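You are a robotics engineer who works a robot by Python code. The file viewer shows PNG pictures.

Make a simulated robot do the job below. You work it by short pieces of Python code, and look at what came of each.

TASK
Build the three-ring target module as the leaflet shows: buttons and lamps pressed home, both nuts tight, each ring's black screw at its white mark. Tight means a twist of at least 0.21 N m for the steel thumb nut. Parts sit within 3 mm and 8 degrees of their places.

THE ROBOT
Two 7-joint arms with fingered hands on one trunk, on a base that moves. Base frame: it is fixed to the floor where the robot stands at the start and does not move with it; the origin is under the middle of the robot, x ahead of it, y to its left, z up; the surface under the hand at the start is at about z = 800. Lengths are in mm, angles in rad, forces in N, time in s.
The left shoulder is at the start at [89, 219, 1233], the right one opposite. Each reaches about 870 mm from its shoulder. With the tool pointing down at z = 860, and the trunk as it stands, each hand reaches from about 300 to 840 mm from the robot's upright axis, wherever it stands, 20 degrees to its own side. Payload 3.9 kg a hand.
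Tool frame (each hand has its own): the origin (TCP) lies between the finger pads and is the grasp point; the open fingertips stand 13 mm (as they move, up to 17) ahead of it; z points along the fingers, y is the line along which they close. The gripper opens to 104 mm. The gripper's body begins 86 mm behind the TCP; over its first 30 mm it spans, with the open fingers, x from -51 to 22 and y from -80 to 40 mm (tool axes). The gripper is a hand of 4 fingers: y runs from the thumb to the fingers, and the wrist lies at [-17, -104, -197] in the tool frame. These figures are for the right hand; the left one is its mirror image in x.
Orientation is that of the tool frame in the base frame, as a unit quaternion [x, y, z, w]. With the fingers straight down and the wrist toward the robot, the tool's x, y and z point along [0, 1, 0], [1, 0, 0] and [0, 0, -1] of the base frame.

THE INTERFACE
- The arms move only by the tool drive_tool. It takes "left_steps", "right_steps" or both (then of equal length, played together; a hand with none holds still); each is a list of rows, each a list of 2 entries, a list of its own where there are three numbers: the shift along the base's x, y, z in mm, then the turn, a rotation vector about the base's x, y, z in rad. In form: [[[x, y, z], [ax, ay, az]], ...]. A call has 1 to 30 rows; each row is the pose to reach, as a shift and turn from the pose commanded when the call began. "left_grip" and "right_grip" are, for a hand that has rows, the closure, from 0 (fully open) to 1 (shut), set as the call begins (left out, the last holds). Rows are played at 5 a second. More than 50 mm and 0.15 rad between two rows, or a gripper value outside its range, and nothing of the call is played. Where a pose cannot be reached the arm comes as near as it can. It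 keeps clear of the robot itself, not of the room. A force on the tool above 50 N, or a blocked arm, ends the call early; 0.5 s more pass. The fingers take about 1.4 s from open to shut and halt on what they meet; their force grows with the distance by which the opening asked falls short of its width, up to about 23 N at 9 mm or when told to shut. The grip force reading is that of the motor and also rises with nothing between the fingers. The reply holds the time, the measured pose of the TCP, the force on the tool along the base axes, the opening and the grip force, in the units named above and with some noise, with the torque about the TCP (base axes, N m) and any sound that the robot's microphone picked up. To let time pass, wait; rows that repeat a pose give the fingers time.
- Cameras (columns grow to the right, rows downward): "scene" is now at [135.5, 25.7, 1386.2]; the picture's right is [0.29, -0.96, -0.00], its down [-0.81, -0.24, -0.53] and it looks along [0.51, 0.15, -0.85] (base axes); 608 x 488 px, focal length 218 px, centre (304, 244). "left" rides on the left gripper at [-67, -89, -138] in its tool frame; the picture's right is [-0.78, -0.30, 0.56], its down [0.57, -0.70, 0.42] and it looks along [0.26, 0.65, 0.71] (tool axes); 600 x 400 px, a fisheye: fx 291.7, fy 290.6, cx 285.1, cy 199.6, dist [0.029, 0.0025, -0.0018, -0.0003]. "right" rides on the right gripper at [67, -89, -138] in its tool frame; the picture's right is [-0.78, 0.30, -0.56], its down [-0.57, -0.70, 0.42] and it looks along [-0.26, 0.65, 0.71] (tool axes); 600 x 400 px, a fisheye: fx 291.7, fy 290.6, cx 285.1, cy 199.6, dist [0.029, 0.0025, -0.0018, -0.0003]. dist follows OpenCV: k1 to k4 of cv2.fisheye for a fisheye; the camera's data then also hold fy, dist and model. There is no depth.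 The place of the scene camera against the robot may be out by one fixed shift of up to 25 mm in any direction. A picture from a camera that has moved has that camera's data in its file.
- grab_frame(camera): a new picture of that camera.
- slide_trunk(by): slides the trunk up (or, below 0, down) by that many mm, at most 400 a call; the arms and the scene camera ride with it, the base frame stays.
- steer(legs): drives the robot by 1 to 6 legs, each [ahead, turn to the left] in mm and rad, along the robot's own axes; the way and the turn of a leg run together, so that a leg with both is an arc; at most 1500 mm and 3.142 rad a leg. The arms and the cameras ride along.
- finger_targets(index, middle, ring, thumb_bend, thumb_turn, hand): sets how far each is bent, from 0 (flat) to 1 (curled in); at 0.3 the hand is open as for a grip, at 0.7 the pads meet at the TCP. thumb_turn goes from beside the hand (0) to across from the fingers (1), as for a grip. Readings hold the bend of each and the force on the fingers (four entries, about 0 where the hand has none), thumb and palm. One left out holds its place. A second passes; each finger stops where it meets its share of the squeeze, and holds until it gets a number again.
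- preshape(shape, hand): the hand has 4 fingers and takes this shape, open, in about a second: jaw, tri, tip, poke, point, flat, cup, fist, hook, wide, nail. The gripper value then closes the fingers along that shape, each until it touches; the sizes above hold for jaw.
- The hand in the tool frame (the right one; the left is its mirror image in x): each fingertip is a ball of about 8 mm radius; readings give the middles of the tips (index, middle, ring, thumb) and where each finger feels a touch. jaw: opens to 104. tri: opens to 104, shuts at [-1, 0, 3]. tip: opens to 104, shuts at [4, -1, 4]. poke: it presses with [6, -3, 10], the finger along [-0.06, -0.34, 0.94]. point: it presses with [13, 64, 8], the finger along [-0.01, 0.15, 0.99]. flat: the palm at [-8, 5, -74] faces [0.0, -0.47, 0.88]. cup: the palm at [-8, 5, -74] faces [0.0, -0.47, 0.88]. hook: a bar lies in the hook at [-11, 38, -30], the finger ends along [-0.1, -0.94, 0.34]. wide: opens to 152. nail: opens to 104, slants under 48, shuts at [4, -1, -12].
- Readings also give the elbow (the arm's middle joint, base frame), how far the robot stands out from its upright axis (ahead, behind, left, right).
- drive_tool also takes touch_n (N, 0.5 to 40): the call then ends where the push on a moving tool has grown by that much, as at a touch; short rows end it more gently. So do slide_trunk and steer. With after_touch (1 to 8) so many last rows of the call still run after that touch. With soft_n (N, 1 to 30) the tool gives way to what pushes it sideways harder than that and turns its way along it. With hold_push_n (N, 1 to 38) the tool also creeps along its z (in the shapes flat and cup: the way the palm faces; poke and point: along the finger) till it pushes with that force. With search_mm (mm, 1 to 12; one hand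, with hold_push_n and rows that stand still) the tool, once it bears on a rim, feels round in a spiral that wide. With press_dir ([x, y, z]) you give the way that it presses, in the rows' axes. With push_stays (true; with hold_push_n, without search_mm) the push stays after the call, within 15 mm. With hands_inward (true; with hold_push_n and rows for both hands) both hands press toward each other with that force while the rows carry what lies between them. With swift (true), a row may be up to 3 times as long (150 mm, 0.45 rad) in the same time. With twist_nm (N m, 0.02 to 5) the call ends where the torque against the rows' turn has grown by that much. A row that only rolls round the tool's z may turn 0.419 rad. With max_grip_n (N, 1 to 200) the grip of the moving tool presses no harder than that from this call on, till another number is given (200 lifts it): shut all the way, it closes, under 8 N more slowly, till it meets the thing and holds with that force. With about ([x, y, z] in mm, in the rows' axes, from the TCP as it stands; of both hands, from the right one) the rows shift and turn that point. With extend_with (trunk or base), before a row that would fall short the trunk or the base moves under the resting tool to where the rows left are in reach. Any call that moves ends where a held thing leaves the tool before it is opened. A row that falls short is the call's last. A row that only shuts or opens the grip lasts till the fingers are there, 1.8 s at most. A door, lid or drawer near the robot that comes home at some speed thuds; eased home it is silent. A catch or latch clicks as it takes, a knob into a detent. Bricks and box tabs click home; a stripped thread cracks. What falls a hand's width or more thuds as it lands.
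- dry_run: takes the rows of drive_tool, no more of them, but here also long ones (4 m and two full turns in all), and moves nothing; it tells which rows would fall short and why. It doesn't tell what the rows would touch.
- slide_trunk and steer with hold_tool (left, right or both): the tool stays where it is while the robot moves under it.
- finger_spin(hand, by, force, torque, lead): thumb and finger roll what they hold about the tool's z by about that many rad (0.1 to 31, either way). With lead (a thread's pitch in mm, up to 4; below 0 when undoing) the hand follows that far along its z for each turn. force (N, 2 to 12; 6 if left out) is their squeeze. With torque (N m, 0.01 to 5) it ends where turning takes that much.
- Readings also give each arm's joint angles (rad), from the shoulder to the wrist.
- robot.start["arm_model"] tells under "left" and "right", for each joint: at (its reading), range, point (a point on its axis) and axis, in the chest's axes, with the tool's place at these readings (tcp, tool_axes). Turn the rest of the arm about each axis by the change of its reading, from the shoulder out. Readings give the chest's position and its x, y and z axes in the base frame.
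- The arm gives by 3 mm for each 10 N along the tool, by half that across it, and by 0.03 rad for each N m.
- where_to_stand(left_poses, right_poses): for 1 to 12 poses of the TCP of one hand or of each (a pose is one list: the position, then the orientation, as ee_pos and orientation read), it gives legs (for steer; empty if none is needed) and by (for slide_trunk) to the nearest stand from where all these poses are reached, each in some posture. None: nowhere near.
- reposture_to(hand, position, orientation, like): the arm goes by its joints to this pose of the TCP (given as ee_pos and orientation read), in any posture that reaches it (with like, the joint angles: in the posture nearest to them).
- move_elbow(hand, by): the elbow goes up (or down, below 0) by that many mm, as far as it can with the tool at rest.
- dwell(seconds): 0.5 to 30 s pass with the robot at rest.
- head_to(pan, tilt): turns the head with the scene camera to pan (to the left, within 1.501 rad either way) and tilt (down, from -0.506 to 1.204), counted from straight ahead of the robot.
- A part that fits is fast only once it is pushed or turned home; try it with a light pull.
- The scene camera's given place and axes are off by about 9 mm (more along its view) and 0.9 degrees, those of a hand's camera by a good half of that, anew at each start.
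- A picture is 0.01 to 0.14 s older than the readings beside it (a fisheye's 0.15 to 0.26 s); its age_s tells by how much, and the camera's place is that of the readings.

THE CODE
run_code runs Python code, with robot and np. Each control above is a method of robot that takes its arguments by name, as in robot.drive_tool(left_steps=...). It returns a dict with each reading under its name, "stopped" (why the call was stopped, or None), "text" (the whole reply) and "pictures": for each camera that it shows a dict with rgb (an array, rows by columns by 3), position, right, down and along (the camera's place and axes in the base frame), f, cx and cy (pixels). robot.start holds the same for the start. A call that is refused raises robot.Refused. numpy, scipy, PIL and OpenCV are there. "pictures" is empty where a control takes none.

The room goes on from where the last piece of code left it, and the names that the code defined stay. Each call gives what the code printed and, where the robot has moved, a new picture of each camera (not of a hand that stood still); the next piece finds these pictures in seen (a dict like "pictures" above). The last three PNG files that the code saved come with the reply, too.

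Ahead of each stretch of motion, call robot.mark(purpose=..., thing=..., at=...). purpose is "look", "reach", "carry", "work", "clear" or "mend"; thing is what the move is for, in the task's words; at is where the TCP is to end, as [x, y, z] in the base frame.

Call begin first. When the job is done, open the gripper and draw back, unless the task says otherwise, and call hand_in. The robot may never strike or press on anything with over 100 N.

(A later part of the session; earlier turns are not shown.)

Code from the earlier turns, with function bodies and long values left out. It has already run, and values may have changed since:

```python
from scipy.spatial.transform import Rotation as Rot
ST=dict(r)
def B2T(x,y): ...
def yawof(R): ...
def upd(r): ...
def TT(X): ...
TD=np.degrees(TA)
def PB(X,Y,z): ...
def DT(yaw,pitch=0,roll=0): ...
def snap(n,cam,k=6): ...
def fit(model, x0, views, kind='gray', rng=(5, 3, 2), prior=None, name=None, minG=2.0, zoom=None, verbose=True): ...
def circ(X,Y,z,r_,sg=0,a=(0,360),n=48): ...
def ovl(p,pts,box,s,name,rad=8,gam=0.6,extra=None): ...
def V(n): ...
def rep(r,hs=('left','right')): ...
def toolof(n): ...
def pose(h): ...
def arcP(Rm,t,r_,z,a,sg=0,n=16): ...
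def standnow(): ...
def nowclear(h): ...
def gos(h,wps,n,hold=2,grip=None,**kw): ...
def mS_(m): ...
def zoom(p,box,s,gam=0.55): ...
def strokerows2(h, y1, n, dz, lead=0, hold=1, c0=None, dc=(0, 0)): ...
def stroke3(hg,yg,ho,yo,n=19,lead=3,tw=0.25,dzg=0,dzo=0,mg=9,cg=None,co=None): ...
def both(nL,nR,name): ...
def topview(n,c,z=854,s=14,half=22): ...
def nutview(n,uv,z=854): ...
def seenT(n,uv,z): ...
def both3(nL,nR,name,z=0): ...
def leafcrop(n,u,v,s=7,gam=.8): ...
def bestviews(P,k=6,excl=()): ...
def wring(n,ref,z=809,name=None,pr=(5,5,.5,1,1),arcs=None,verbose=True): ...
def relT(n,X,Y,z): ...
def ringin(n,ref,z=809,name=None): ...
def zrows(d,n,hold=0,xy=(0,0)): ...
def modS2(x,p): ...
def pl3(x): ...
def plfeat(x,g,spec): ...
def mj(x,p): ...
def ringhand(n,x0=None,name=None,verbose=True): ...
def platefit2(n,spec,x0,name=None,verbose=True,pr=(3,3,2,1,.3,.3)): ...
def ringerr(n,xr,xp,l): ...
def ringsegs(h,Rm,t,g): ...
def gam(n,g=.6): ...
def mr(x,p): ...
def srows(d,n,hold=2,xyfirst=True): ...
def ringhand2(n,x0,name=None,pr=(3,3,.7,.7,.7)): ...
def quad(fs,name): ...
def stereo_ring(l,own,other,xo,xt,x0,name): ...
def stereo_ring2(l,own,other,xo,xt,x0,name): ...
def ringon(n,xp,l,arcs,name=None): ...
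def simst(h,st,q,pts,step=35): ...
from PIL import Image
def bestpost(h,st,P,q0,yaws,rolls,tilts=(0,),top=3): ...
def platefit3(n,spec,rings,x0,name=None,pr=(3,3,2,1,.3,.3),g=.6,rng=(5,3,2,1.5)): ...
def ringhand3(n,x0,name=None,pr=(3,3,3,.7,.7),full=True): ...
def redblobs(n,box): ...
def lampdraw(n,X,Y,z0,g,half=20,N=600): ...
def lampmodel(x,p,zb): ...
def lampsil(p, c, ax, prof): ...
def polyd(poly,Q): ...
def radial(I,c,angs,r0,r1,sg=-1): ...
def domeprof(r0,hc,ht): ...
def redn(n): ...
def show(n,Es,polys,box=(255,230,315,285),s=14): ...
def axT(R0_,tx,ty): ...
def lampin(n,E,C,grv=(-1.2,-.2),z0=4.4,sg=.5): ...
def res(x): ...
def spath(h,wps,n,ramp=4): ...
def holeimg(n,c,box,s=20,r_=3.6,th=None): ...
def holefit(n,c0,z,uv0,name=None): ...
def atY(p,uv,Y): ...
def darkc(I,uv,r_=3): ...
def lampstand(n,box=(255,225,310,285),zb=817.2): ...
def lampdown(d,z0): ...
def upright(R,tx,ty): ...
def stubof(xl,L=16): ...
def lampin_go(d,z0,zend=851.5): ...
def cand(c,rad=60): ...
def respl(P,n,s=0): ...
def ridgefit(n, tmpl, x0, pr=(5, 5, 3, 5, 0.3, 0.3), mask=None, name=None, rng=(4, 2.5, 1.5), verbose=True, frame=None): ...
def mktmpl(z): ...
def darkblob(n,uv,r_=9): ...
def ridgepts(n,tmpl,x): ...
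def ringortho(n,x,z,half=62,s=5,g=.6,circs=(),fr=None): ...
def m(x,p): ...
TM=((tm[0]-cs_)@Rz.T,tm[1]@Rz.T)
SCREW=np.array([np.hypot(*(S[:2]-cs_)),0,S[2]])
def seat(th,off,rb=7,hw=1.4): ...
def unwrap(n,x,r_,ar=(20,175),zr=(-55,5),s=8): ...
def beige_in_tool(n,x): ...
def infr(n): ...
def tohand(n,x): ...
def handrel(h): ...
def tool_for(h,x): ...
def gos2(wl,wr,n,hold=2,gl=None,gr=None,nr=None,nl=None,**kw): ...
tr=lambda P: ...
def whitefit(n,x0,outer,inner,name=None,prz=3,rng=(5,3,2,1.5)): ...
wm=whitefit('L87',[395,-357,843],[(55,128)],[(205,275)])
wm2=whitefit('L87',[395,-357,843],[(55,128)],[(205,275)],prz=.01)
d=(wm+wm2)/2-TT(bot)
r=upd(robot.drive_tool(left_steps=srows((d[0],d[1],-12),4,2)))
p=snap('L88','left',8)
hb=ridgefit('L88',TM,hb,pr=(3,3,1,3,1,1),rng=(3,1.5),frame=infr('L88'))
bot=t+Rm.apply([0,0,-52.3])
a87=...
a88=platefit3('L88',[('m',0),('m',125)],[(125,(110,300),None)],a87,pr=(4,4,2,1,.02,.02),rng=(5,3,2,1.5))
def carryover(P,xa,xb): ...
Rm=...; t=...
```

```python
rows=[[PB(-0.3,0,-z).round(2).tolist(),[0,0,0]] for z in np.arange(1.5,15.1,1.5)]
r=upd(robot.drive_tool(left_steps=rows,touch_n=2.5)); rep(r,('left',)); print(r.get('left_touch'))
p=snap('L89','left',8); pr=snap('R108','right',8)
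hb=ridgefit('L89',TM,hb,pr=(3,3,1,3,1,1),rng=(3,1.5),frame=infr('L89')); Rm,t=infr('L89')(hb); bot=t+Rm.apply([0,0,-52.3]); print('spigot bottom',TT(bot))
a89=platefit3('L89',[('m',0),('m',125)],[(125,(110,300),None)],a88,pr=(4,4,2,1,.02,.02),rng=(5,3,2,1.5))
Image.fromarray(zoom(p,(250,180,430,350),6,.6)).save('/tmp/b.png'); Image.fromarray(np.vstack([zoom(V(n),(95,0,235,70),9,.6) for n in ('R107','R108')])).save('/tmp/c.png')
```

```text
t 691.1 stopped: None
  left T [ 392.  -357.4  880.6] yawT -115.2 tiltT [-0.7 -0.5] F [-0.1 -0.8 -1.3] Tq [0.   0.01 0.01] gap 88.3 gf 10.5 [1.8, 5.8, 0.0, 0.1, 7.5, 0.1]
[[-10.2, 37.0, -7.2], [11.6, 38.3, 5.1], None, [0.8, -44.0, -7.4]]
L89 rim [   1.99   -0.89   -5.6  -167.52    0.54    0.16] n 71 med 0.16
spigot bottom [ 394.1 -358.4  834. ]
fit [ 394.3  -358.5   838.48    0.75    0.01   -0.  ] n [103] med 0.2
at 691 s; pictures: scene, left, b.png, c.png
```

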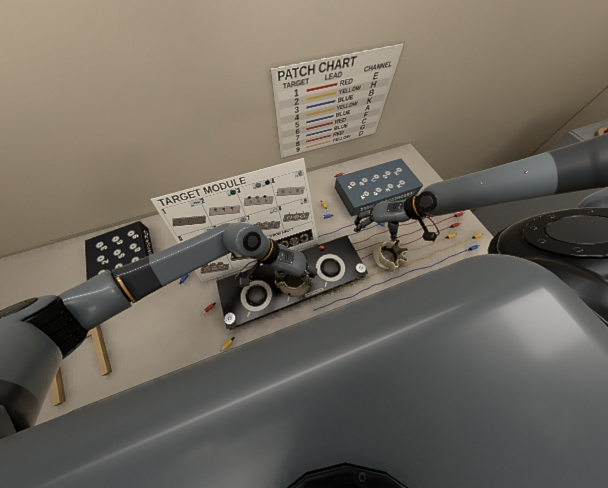

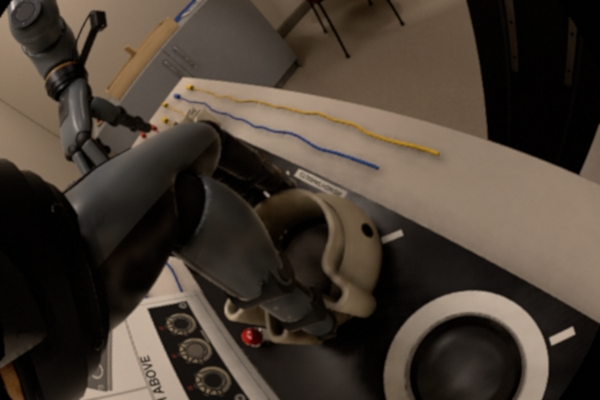

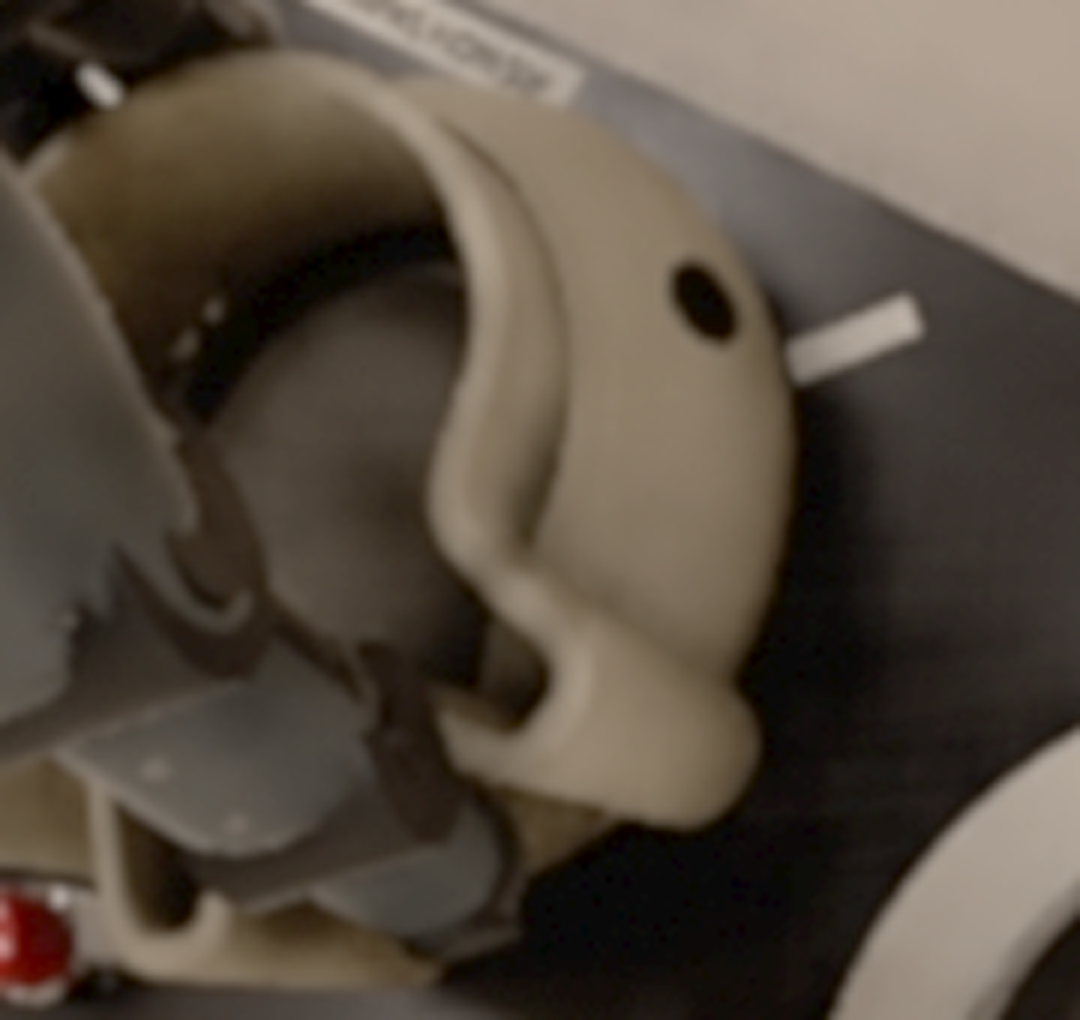

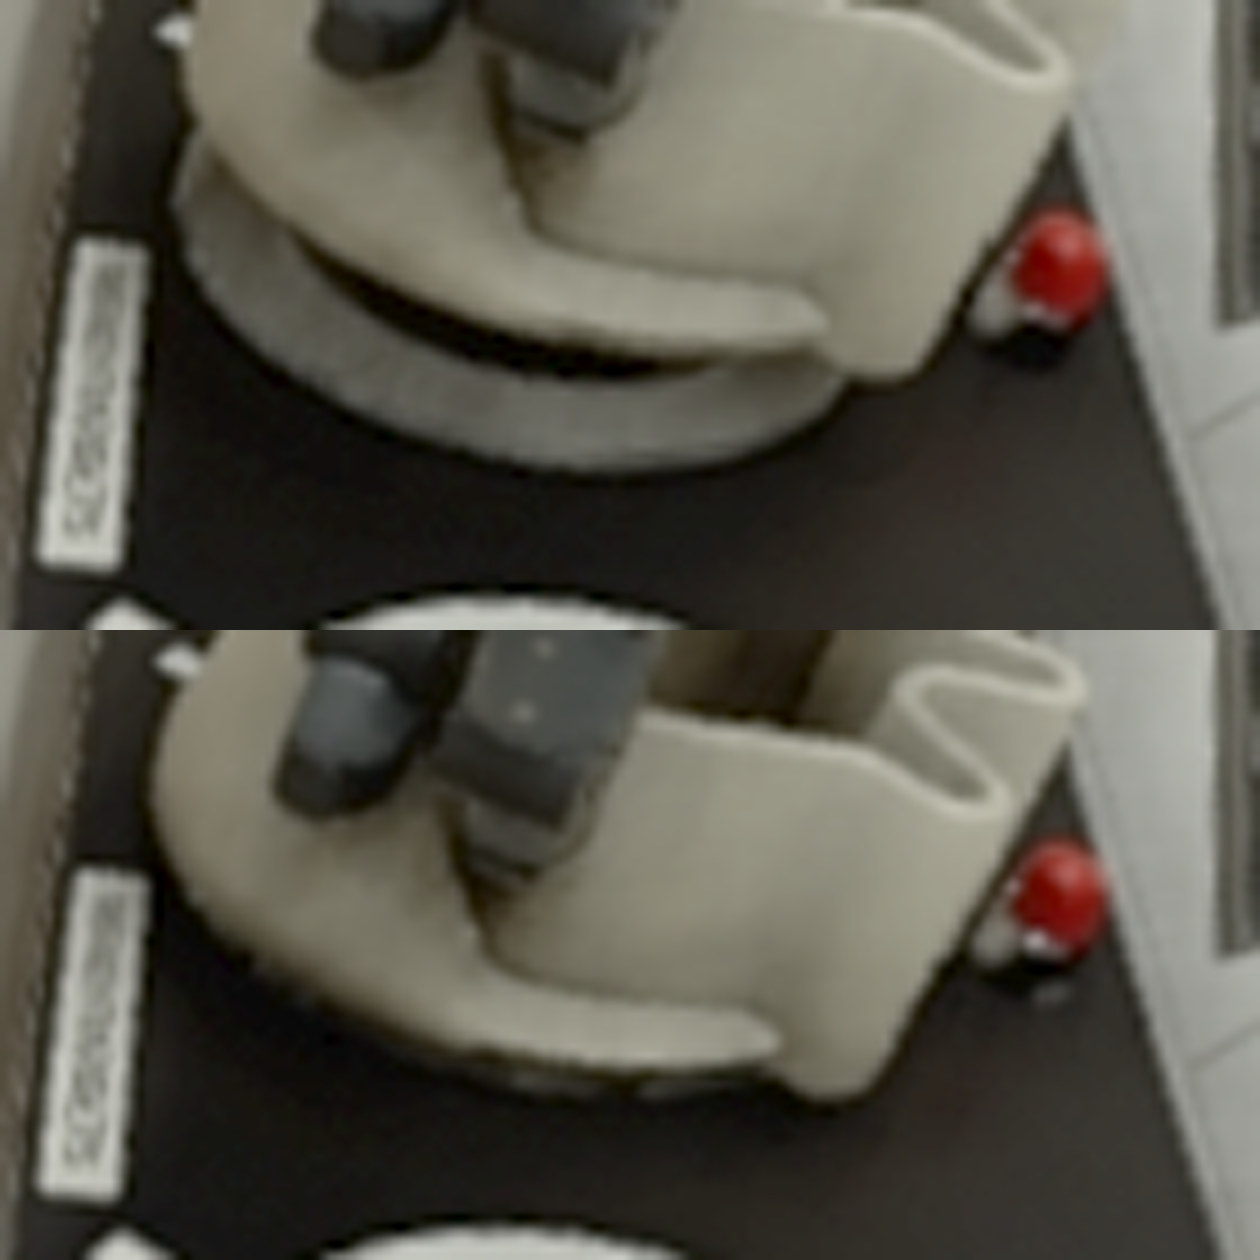

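```python
rows=[[[0,0,-z],[0,0,0]] for z in np.arange(1,6.1,1)]
r=upd(robot.drive_tool(left_steps=rows,touch_n=2.2)); rep(r,('left',)); print(r.get('left_touch'))
p=snap('L90','left',8); pr=snap('R109','right',8)
hb=ridgefit('L90',TM,hb,pr=(3,3,1,3,1,1),rng=(3,1.5),frame=infr('L90')); Rm,t=infr('L90')(hb); bot=t+Rm.apply([0,0,-52.3]); print('spigot bottom',TT(bot))
a90=platefit3('L90',[('m',0),('m',125)],[(125,(110,300),None)],a89,pr=(4,4,2,1,.02,.02),rng=(5,3,2,1.5))
Rp,tp=pl3(a90); print('rim in plate',Rp.inv().apply(t-tp).round(1),'screw dir',np.degrees(np.arctan2(*Rp.inv().apply(Rm.apply([1,0,0]))[1::-1])).round(1))
Image.fromarray(np.vstack([zoom(V(n),(95,0,235,70),9,.6) for n in ('R108','R109')])).save('/tmp/c.png')
```

```text
t 692.4 stopped: stopped in row 4 (left hand): the force on the tool changed by as much as was asked; the commanded pose now lies on the row's line, as far along as the tool got
  left T [ 391.4 -357.4  878.9] yawT -115.2 tiltT [-0.6 -0.4] F [-0.9 -0.6  0.1] Tq [ 0.08 -0.02  0.  ] gap 88.3 gf 10.2 [2.2, 5.9, 0.0, 0.1, 8.2, 0.1]
[[-10.8, 36.4, -6.5], [10.4, 40.1, 4.6], None, [0.3, -43.8, -8.5]]
L90 rim [   1.98   -0.77   -5.72 -167.44    0.92    0.36] n 71 med 0.19
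spigot bottom [ 392.6 -357.6  831. ]
fit [ 393.22 -357.55  837.19    0.81    0.02   -0.01] n [102] med 0.24
rim in plate [-0.7 -0.2 46.1] screw dir 141.4
at 692 s; pictures: scene, c.png
```

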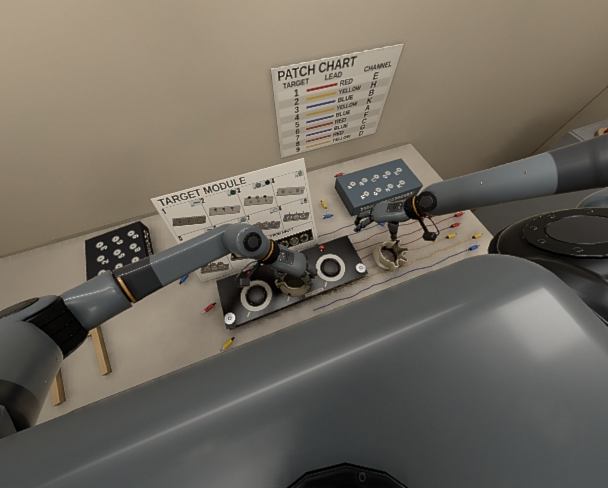

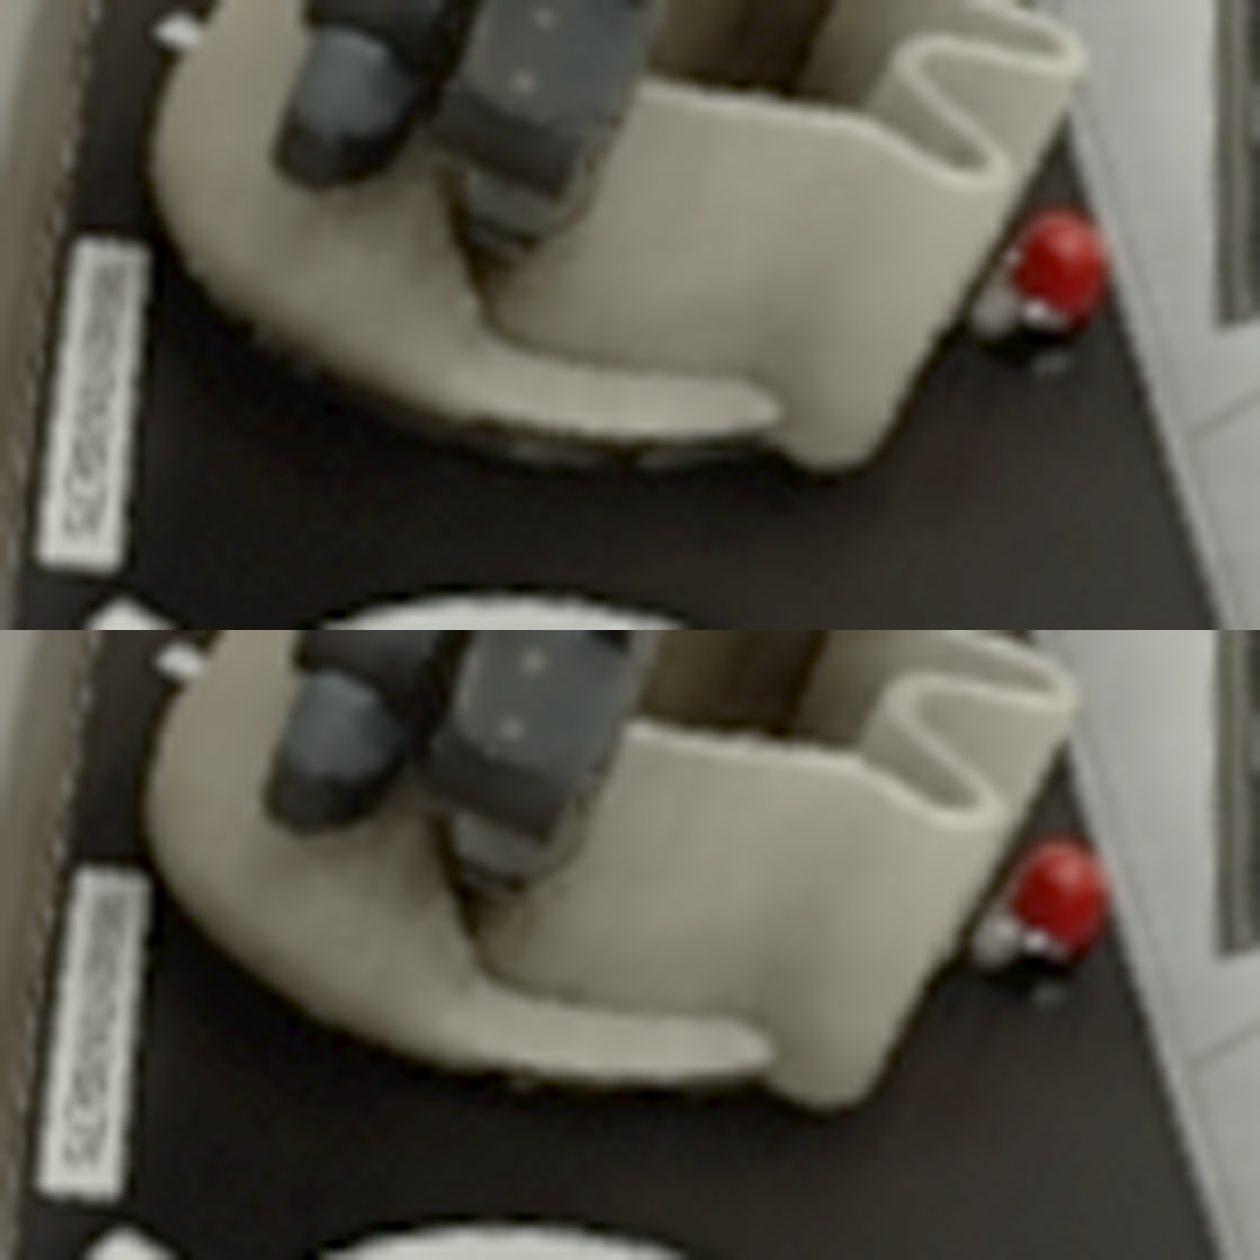

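```python
robot.mark(purpose='clear',thing='beige ring',at=PB(391,-345,925).tolist())
rows=[[[0,0,0],[0,0,0]]]*3+[[PB(0,y,z).round(2).tolist(),[0,0,0]] for y,z in ((0,5),(0,16),(0,30),(4,42),(12,46),(12,46),(12,46))]
r=upd(robot.drive_tool(left_steps=rows,left_grip=0.0)); rep(r,('left',))
p=snap('L91','left',8); pr=snap('R110','right',8)
a91=platefit3('L91',[('m',0),('m',125)],[(125,(110,330),None)],a90,pr=(4,4,2,1,.02,.02),rng=(5,3,2,1.5))
xm=ridgefit('L91',TM,[393,-357.5,884,142.3,0,0],pr=(4,4,2,3,.5,.5),rng=(5,3,1.5),name='/tmp/a.png')
def inplate(xr,xp,l=0):
    Rm,t=pl3(xr); Rp,tp=pl3(xp); o=Rp.inv().apply(t-tp)-[0,l,0]; print('rim in plate',o.round(1),'screw dir %.1f'%np.degrees(np.arctan2(*Rp.inv().apply(Rm.apply([1,0,0]))[1::-1])),'tilt',np.degrees(Rp.inv().apply(Rm.apply([0,0,1]))[:2]).round(1)); return o
inplate(xm,a91)
Image.fromarray(np.vstack([zoom(V(n),(95,0,235,70),9,.6) for n in ('R109','R110')])).save('/tmp/c.png')
x3=ridgefit('R110',TM,[378,-696,852,-5,0,0],pr=(6,6,1,3,.2,.2),rng=(8,5,3,1.5),name='/tmp/b.png')
```

```text
t 695.6 stopped: None
  left T [ 392.9 -345.5  923.6] yawT -115.7 tiltT [-0.6 -0.5] F [ 0.1 -0.4  1. ] Tq [ 0.01 -0.01  0.  ] gap 104.0 gf 0.0 [0.0, 0.1, 0.0, 0.1, 0.0, 0.0]
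fit [ 394.83 -358.98  838.34    0.78    0.02   -0.01] n [107] med 0.2
L91 rim [ 394.49 -359.82  883.78  142.44   -1.16    2.  ] n 67 med 0.14
rim in plate [-0.3 -0.8 45.4] screw dir 141.6 tilt [-2.3  0.3]
R110 rim [ 378.53 -695.17  851.77   -5.17    0.05    0.02] n 81 med 0.18
at 696 s; pictures: scene, left, a.png, c.png, b.png
```

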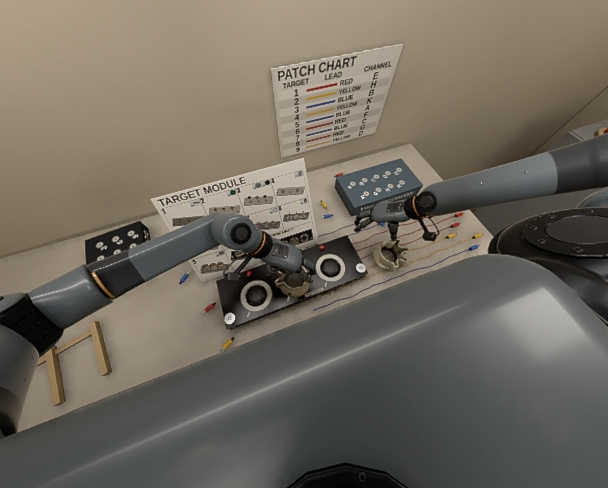

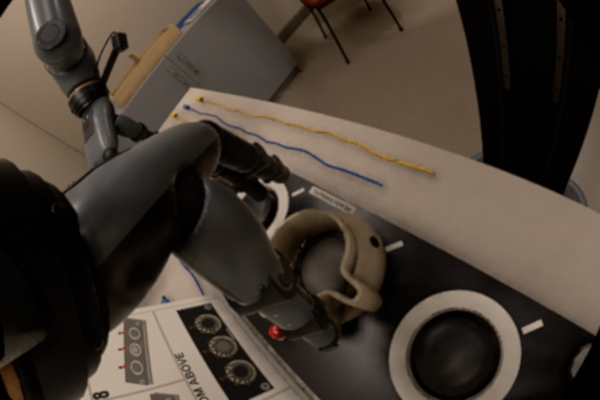

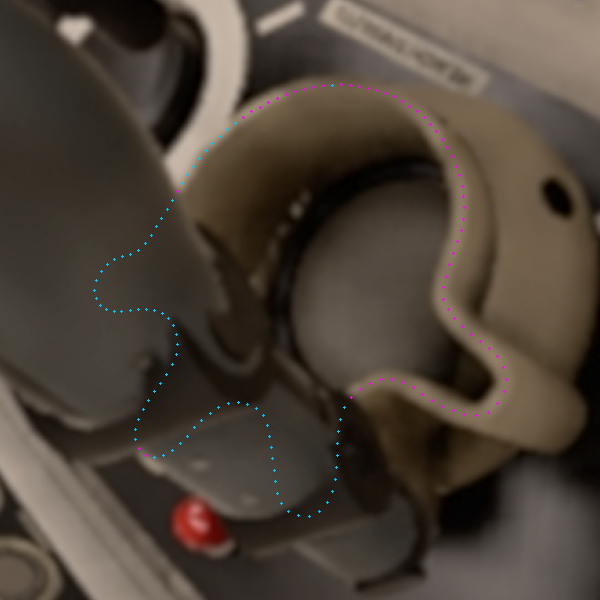

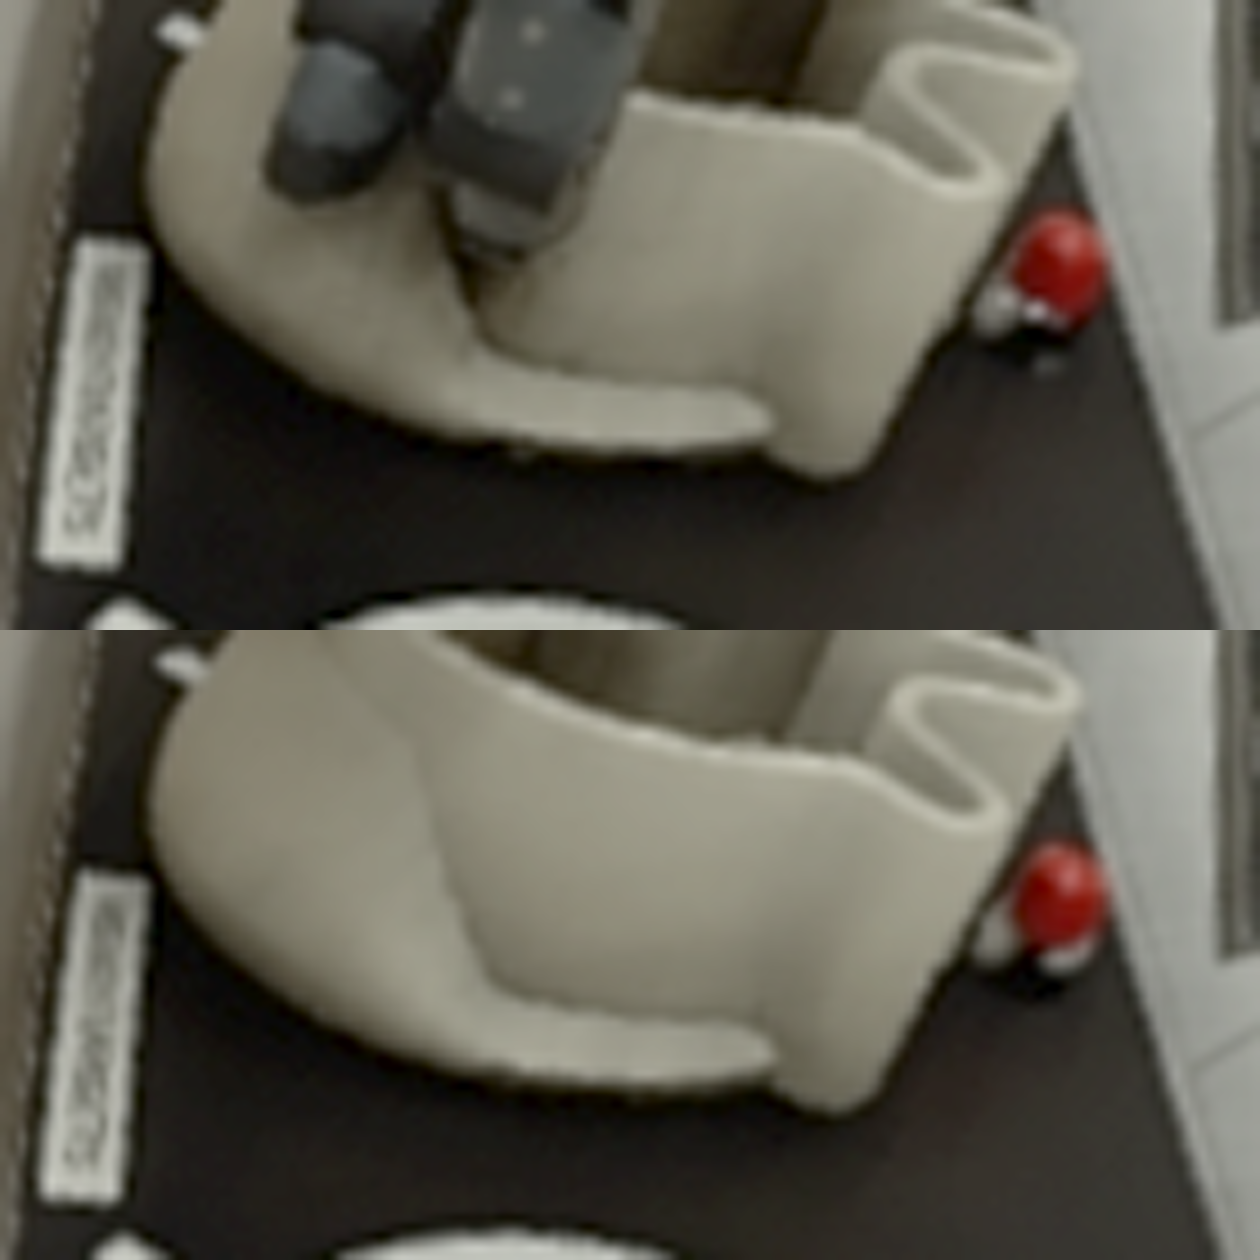

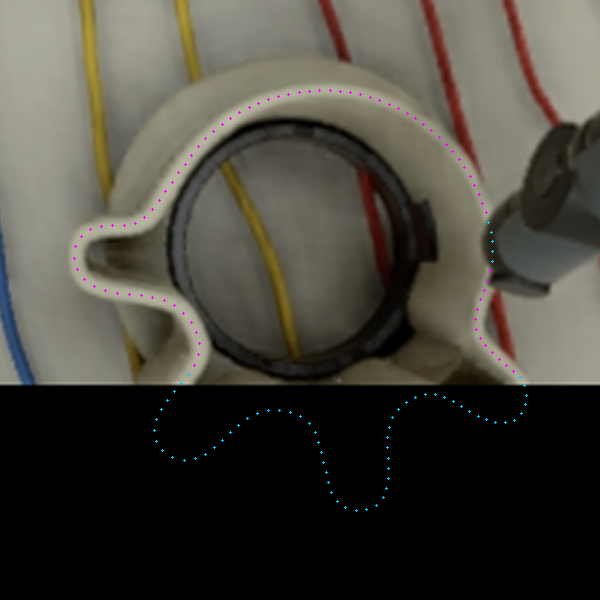

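```python
Rg=DT(x3[3]-76.3); c=PB(*x3[:3]); tg=c-Rg.apply([-0.3,-6,0]); tg[2]=880; print(TT(tg))
wr=[(PB(405,-690,900),DT(-20)),(tg,Rg)]; wl=[(PB(390,-240,935),DT(-105)),(PB(385,-120,935),DT(-90))]
q=simst('right',standnow(),np.array(ST['right_joint angles']),[(TT(pose('right')[0]),pose('right')[1])]+[(TT(a),b) for a,b in wr]+[(TT(tg)-[0,0,38],Rg)])
rows=spath('right',wr+[(tg-[0,0,38],Rg)],24); print(robot.dry_run(right_steps=rows)['text'][:500])
```

```text
[ 379.7 -701.1  880. ]
  [ 405. -690.  900.] False [ 1.42  1.68 -2.52  2.28  2.81  0.81 -0.73] elbow [ 229. -798. 1408.] worst (114, 'mid/B1') end [('mid/B1', 146), ('ringf/B1', 172)]
  [ 380. -701.  880.] False [ 0.61  1.69 -1.87  2.32  2.81  1.18 -0.03] elbow [ 193. -812. 1359.] worst (168, 'mid/B1') end [('mid/B1', 224), ('thumb/B1', 232)]
  [ 380. -701.  842.] False [ 0.69  1.81 -1.87  2.28  2.81  1.24 -0.36] elbow [ 178. -810. 1391.] worst (202, 'mid/B1') end [('mid/B1', 202), ('thumb/B1', 211)]
every row is in reach
right fingertips at the last pose, as now bent (base frame): [[590.0, -620.0, 839.0], [570.0, -631.0, 838.0], [525.0, -577.0, 896.0], [530.0, -517.0, 841.0]]
at 696 s; pictures: scene
```

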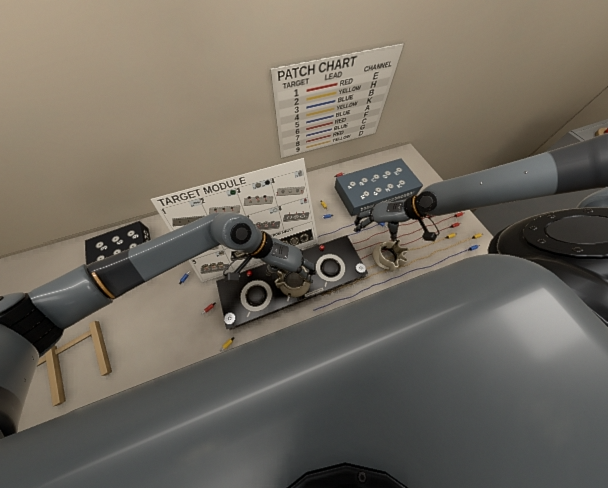

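```python
print(ST['right_joint angles'])
robot.mark(purpose='reach',thing='beige ring',at=(tg-[0,0,38]).tolist())
r=gos2(wl,wr,20,nl=12); nowclear('right'); nowclear('left')
p=snap('R111','right',8)
x3=ridgefit('R111',TM,[378.5,-695,852,-5.2,0,0],pr=(6,6,1,3,.2,.2),rng=(10,6,3,1.5),name='/tmp/b.png'); beige_in_tool('R111',x3)
```

```text
[0.855, 1.784, -1.733, 2.185, 1.913, -0.093, -0.796]
t 701.4 stopped: None
  left T [ 385.7 -118.8  936.9] yawT -89.8 tiltT [0.3 0.1] F [-0.   0.2 -0.8] Tq [ 0.01 -0.02  0.  ] gap 104.0 gf 0.1 [0.1, 0.1, 0.0, 0.0, 0.1, 0.0]
  right T [ 379.  -699.6  880.7] yawT -81.3 tiltT [0.1 0.2] F [-0.5 -0.8  0.1] Tq [-0.06  0.02  0.01] gap 99.3 gf 0.1 [0.0, 0.0, 0.1, 0.1, 0.0, 0.1]
right [-0.564, 0.209, -0.152, 2.093, -0.501, -1.477, 1.538] elbow [   3.1 -569.8 1086.5] [('cam/L', 189), ('thumb/B1', 189), ('palm/B1', 195)]
left [0.314, 1.508, -1.065, 2.072, -1.234, 0.616, 1.759] elbow [ 203.8  204.4 1307.3] [('ringf/L', 153), ('mid/L', 160), ('thumb/L', 168)]
R111 rim [ 374.62 -692.23  852.8    -5.82   -0.09    0.99] n 86 med 0.19
R111 rim centre in tool [-2.6 -7.3 28.2] valley dir from +y -1.4 up [ 1. -0.]
at 701 s; pictures: scene, right, left, b.png
```

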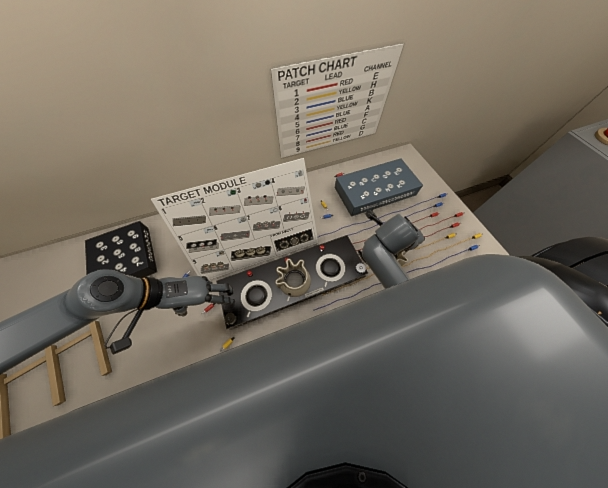

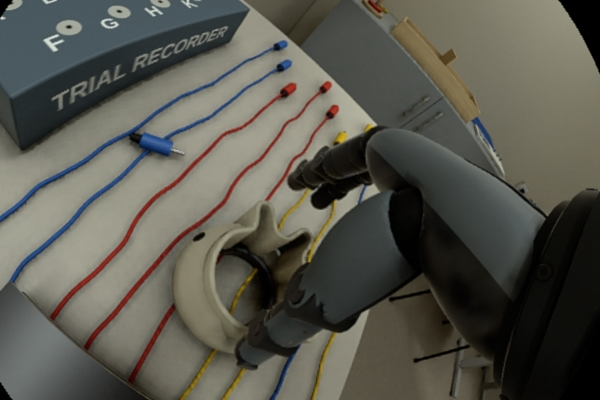

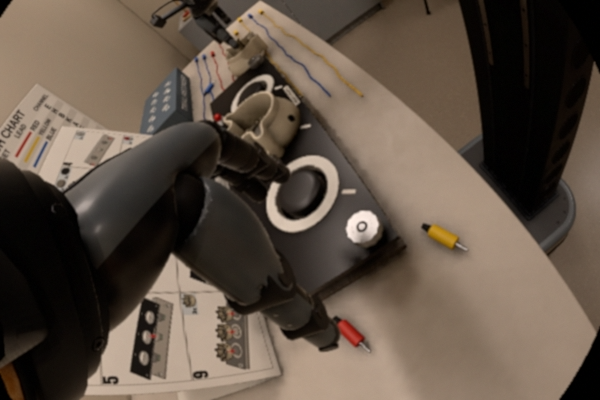

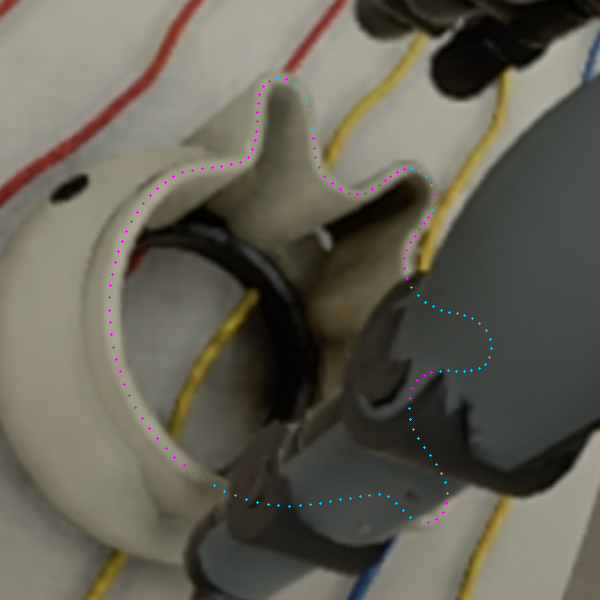

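```python
p0,R0_=toolof('R111'); Rg=Rot.from_euler('z',-0.7,degrees=True)*pose('right')[1]
c=relT('R111',*x3[:3]); tg=c-Rg.apply([-0.3,-6,0]); a=tg.copy(); a[2]=871; tg[2]=845.5; print(TT(tg),yawof(Rg)-TD)
r=gos('right',[(a,Rg),(tg,Rg)],6); print(r.get('right_touch'),ST['right_fingertips'])
p=snap('R112','right',8); x3=ridgefit('R112',TM,[x3[0],x3[1],852.3,x3[3],0,0],pr=(5,5,.5,3,.1,.1),rng=(6,4,2.5,1.5),name='/tmp/a.png'); beige_in_tool('R112',x3)
```

```text
[ 376.6 -698.5  845.5] -82.02534600436326
t 703.1 stopped: None
  right T [ 376.4 -700.   845. ] yawT -82.3 tiltT [0.1 0.1] F [ 1.3 -0.3 -0.8] Tq [-0.02 -0.02 -0.03] gap 99.3 gf 0.1 [0.1, 0.0, 0.1, 0.0, 0.1, 0.0]
None [[11.3, 59.7, 3.5], [-10.8, 59.8, 3.9], [-29.4, -7.0, -54.2], [0.3, -59.8, 1.0]]
R112 rim [ 375.71 -692.27  853.29   -4.89    0.03    0.05] n 59 med 0.17
R112 rim centre in tool [-0.  -7.4 -8.5] valley dir from +y 0.5 up [ 0.1 -0.2]
at 703 s; pictures: scene, right, a.png
```

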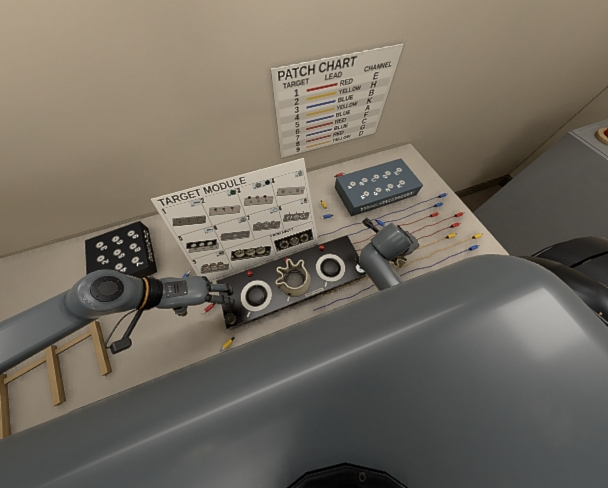

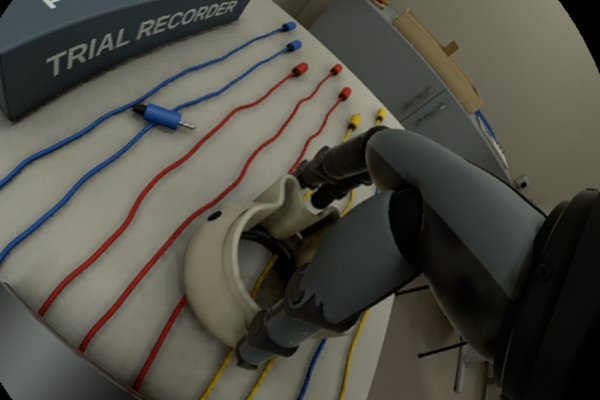

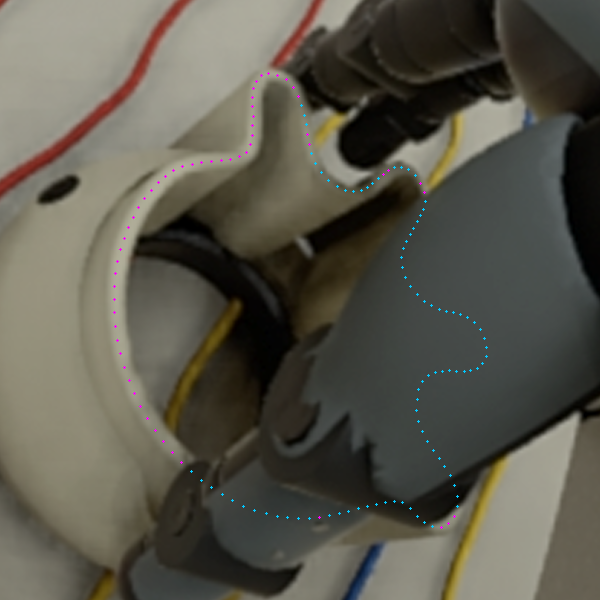

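```python
r=upd(robot.drive_tool(right_steps=[[[0,0,0],[0,0,0]]]*8,right_grip=1.0,max_grip_n=10)); rep(r,('right',)); print(r.get('right_touch'),ST['right_fingertips'],r.get('right_mean force'))
p=snap('R113','right',8); x3c=ridgefit('R113',TM,x3,pr=(5,5,.5,3,.3,.3),rng=(6,4,2.5,1.5),name='/tmp/a.png'); beige_in_tool('R113',x3c)
```

```text
t 705.3 stopped: None
  right T [ 376.5 -700.   845.5] yawT -82.3 tiltT [0.2 0.1] F [0.3 0.3 1.3] Tq [ 0.01 -0.09 -0.01] gap 91.1 gf 9.7 [4.6, 6.0, 0.0, 0.0, 9.6, 0.0]
[[17.2, 46.4, -10.1], [-15.3, 50.6, 4.6], None, [0.9, -43.7, -11.0]] [[10.9, 49.3, 5.2], [-10.5, 54.6, 4.3], [-29.6, -6.6, -63.3], [0.2, -53.1, 3.3]] [-0.01, -0.01, 0.63]
R113 rim [ 376.86 -694.57  853.     -4.25    0.55    0.07] n 60 med 0.15
R113 rim centre in tool [ 0.6 -4.9 -7.8] valley dir from +y 1.2 up [0.1 0.4]
at 705 s; pictures: scene, right, a.png
```

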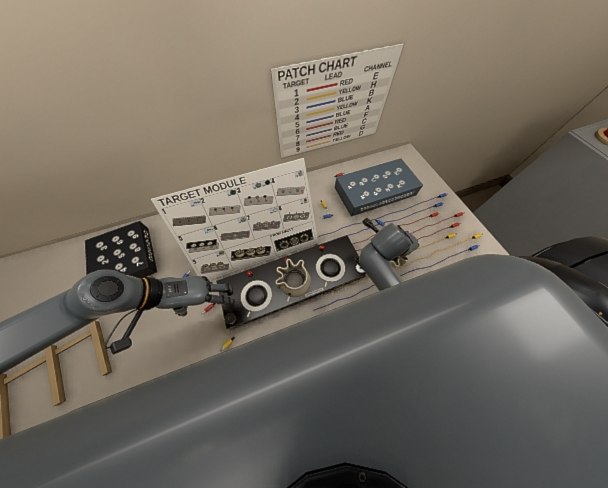

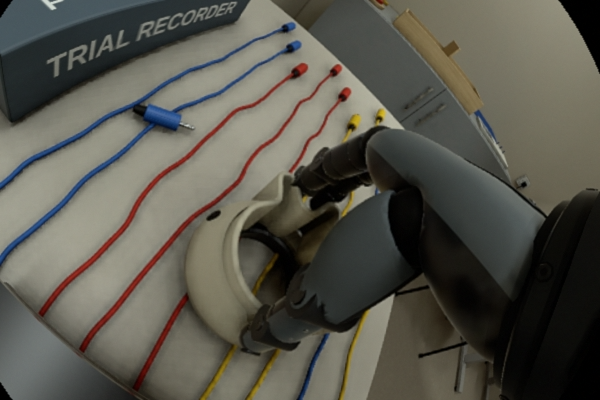

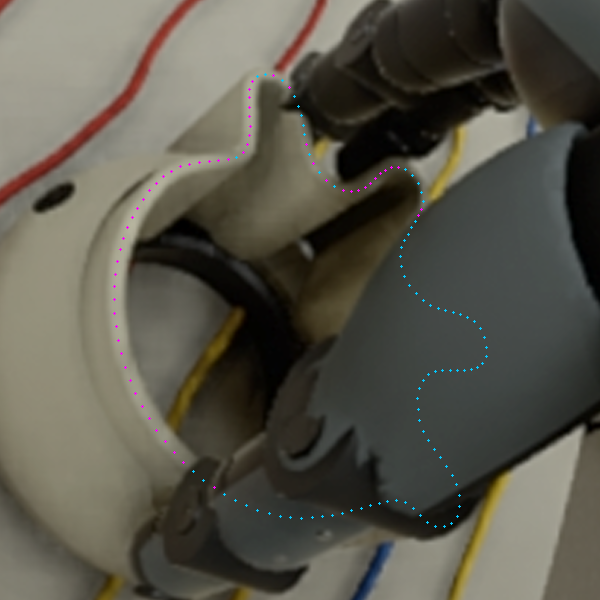

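```python
robot.mark(purpose='carry',thing='beige ring',at=PB(399,-478,877).tolist())
r=upd(robot.drive_tool(right_steps=srows((0,0,25),4,3))); rep(r,('right',)); print(r.get('right_touch'),ST['right_fingertips'],r.get('right_mean force'))
ha=ridgefit('R113',TM,tohand('R113',x3c),pr=(3,3,2,3,2,2),rng=(3,2,1.5),frame=infr('R113'))
p=snap('R114','right',8); hb=ridgefit('R114',TM,ha,pr=(3,3,2,3,2,2),rng=(5,3,1.5),frame=infr('R114'),name='/tmp/a.png')
Rm2,t2=infr('R114')(hb); ex=[arcP(Rm2,t2,29.7,-52.3,(0,355),0,70)[0],arcP(Rm2,t2,34.3,-41.4,(0,355),0,70)[0],np.array([t2+Rm2.apply(SCREW)])]
ovl(V('R114'),[],(175,165,345,350),5,'/tmp/b.png',extra=ex)
hR=hb.copy(); hR[4:]*=.7
pt,Rt=tool_for(hR,[399.3,-483,912,142.1,0,0]); print(TT(pt),yawof(Rt)-TD)
wr=[(PB(385,-695,912),DT(-72)),(PB(400,-640,925),DT(-20)),(PB(402,-540,922),DT(45)),(pt,Rt)]
print(robot.dry_run(right_steps=spath('right',wr+[(pt-[0,0,30],Rt)],26))['text'][:400])
q=simst('right',standnow(),np.array(ST['right_joint angles']),[(TT(pose('right')[0]),pose('right')[1])]+[(TT(a),b) for a,b in wr])
```

```text
t 706.8 stopped: None
  right T [ 377.  -698.4  869.5] yawT -82.3 tiltT [0.2 0.1] F [ 0.3 -0.2 -1. ] Tq [-0.01 -0.01  0.01] gap 91.2 gf 10.3 [4.0, 5.6, 0.0, 0.0, 8.8, 0.0]
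[[16.0, 45.1, -0.4], [-15.0, 51.3, 3.6], None, [1.5, -44.0, -11.1]] [[10.7, 47.8, 5.1], [-10.5, 54.6, 4.3], [-29.8, -5.1, -64.2], [0.2, -52.0, 4.5]] [-0.23, 0.18, -1.02]
R113 rim [ 0.51 -4.57 -7.2  11.89  0.23 -0.07] n 62 med 0.13
R114 rim [ 0.57 -3.45 -5.7  11.9   0.99 -5.52] n 64 med 0.19
[ 401.  -479.9  906.3] 63.97487016969777
every row is in reach
right fingertips at the last pose, as now bent (base frame): [[514.0, -305.0, 873.0], [537.0, -302.0, 872.0], [549.0, -366.0, 938.0], [507.0, -405.0, 872.0]]
  [ 385. -695.  912.] True [-0.6   0.28 -0.16  2.21 -0.45 -1.46  1.41] elbow [  -8. -587. 1097.] worst (192, 'thumb/B1') end [('thumb/B1', 192), ('mid/B1', 192)]
  [ 400. -640.  925.] True [-0.78  0.68 -0.2   2.37 -0.11 -0.96  0.92] elbow [ -41. -682. 1173.] worst (157, 'mid/B1') end [('mid/B1', 157), ('ringf/B1', 183)]
  [ 402. -540.  922.] True [-0.46  1.44 -0.51  2.39  0.55 -0.43  0.26] elbow [  97. -808. 1293.] worst (130, 'mid/L') end [('mid/L', 130), ('ringf/L', 136)]
  [ 401. -480.  906.] True [ 0.06  1.43 -0.93  2.36  0.96 -0.47 -0.16] elbow [ 169. -807. 1277.] worst (116, 'ringf/L') end [('ringf/L', 116), ('mid/L', 123)]
at 707 s; pictures: scene, right, a.png, b.png
```

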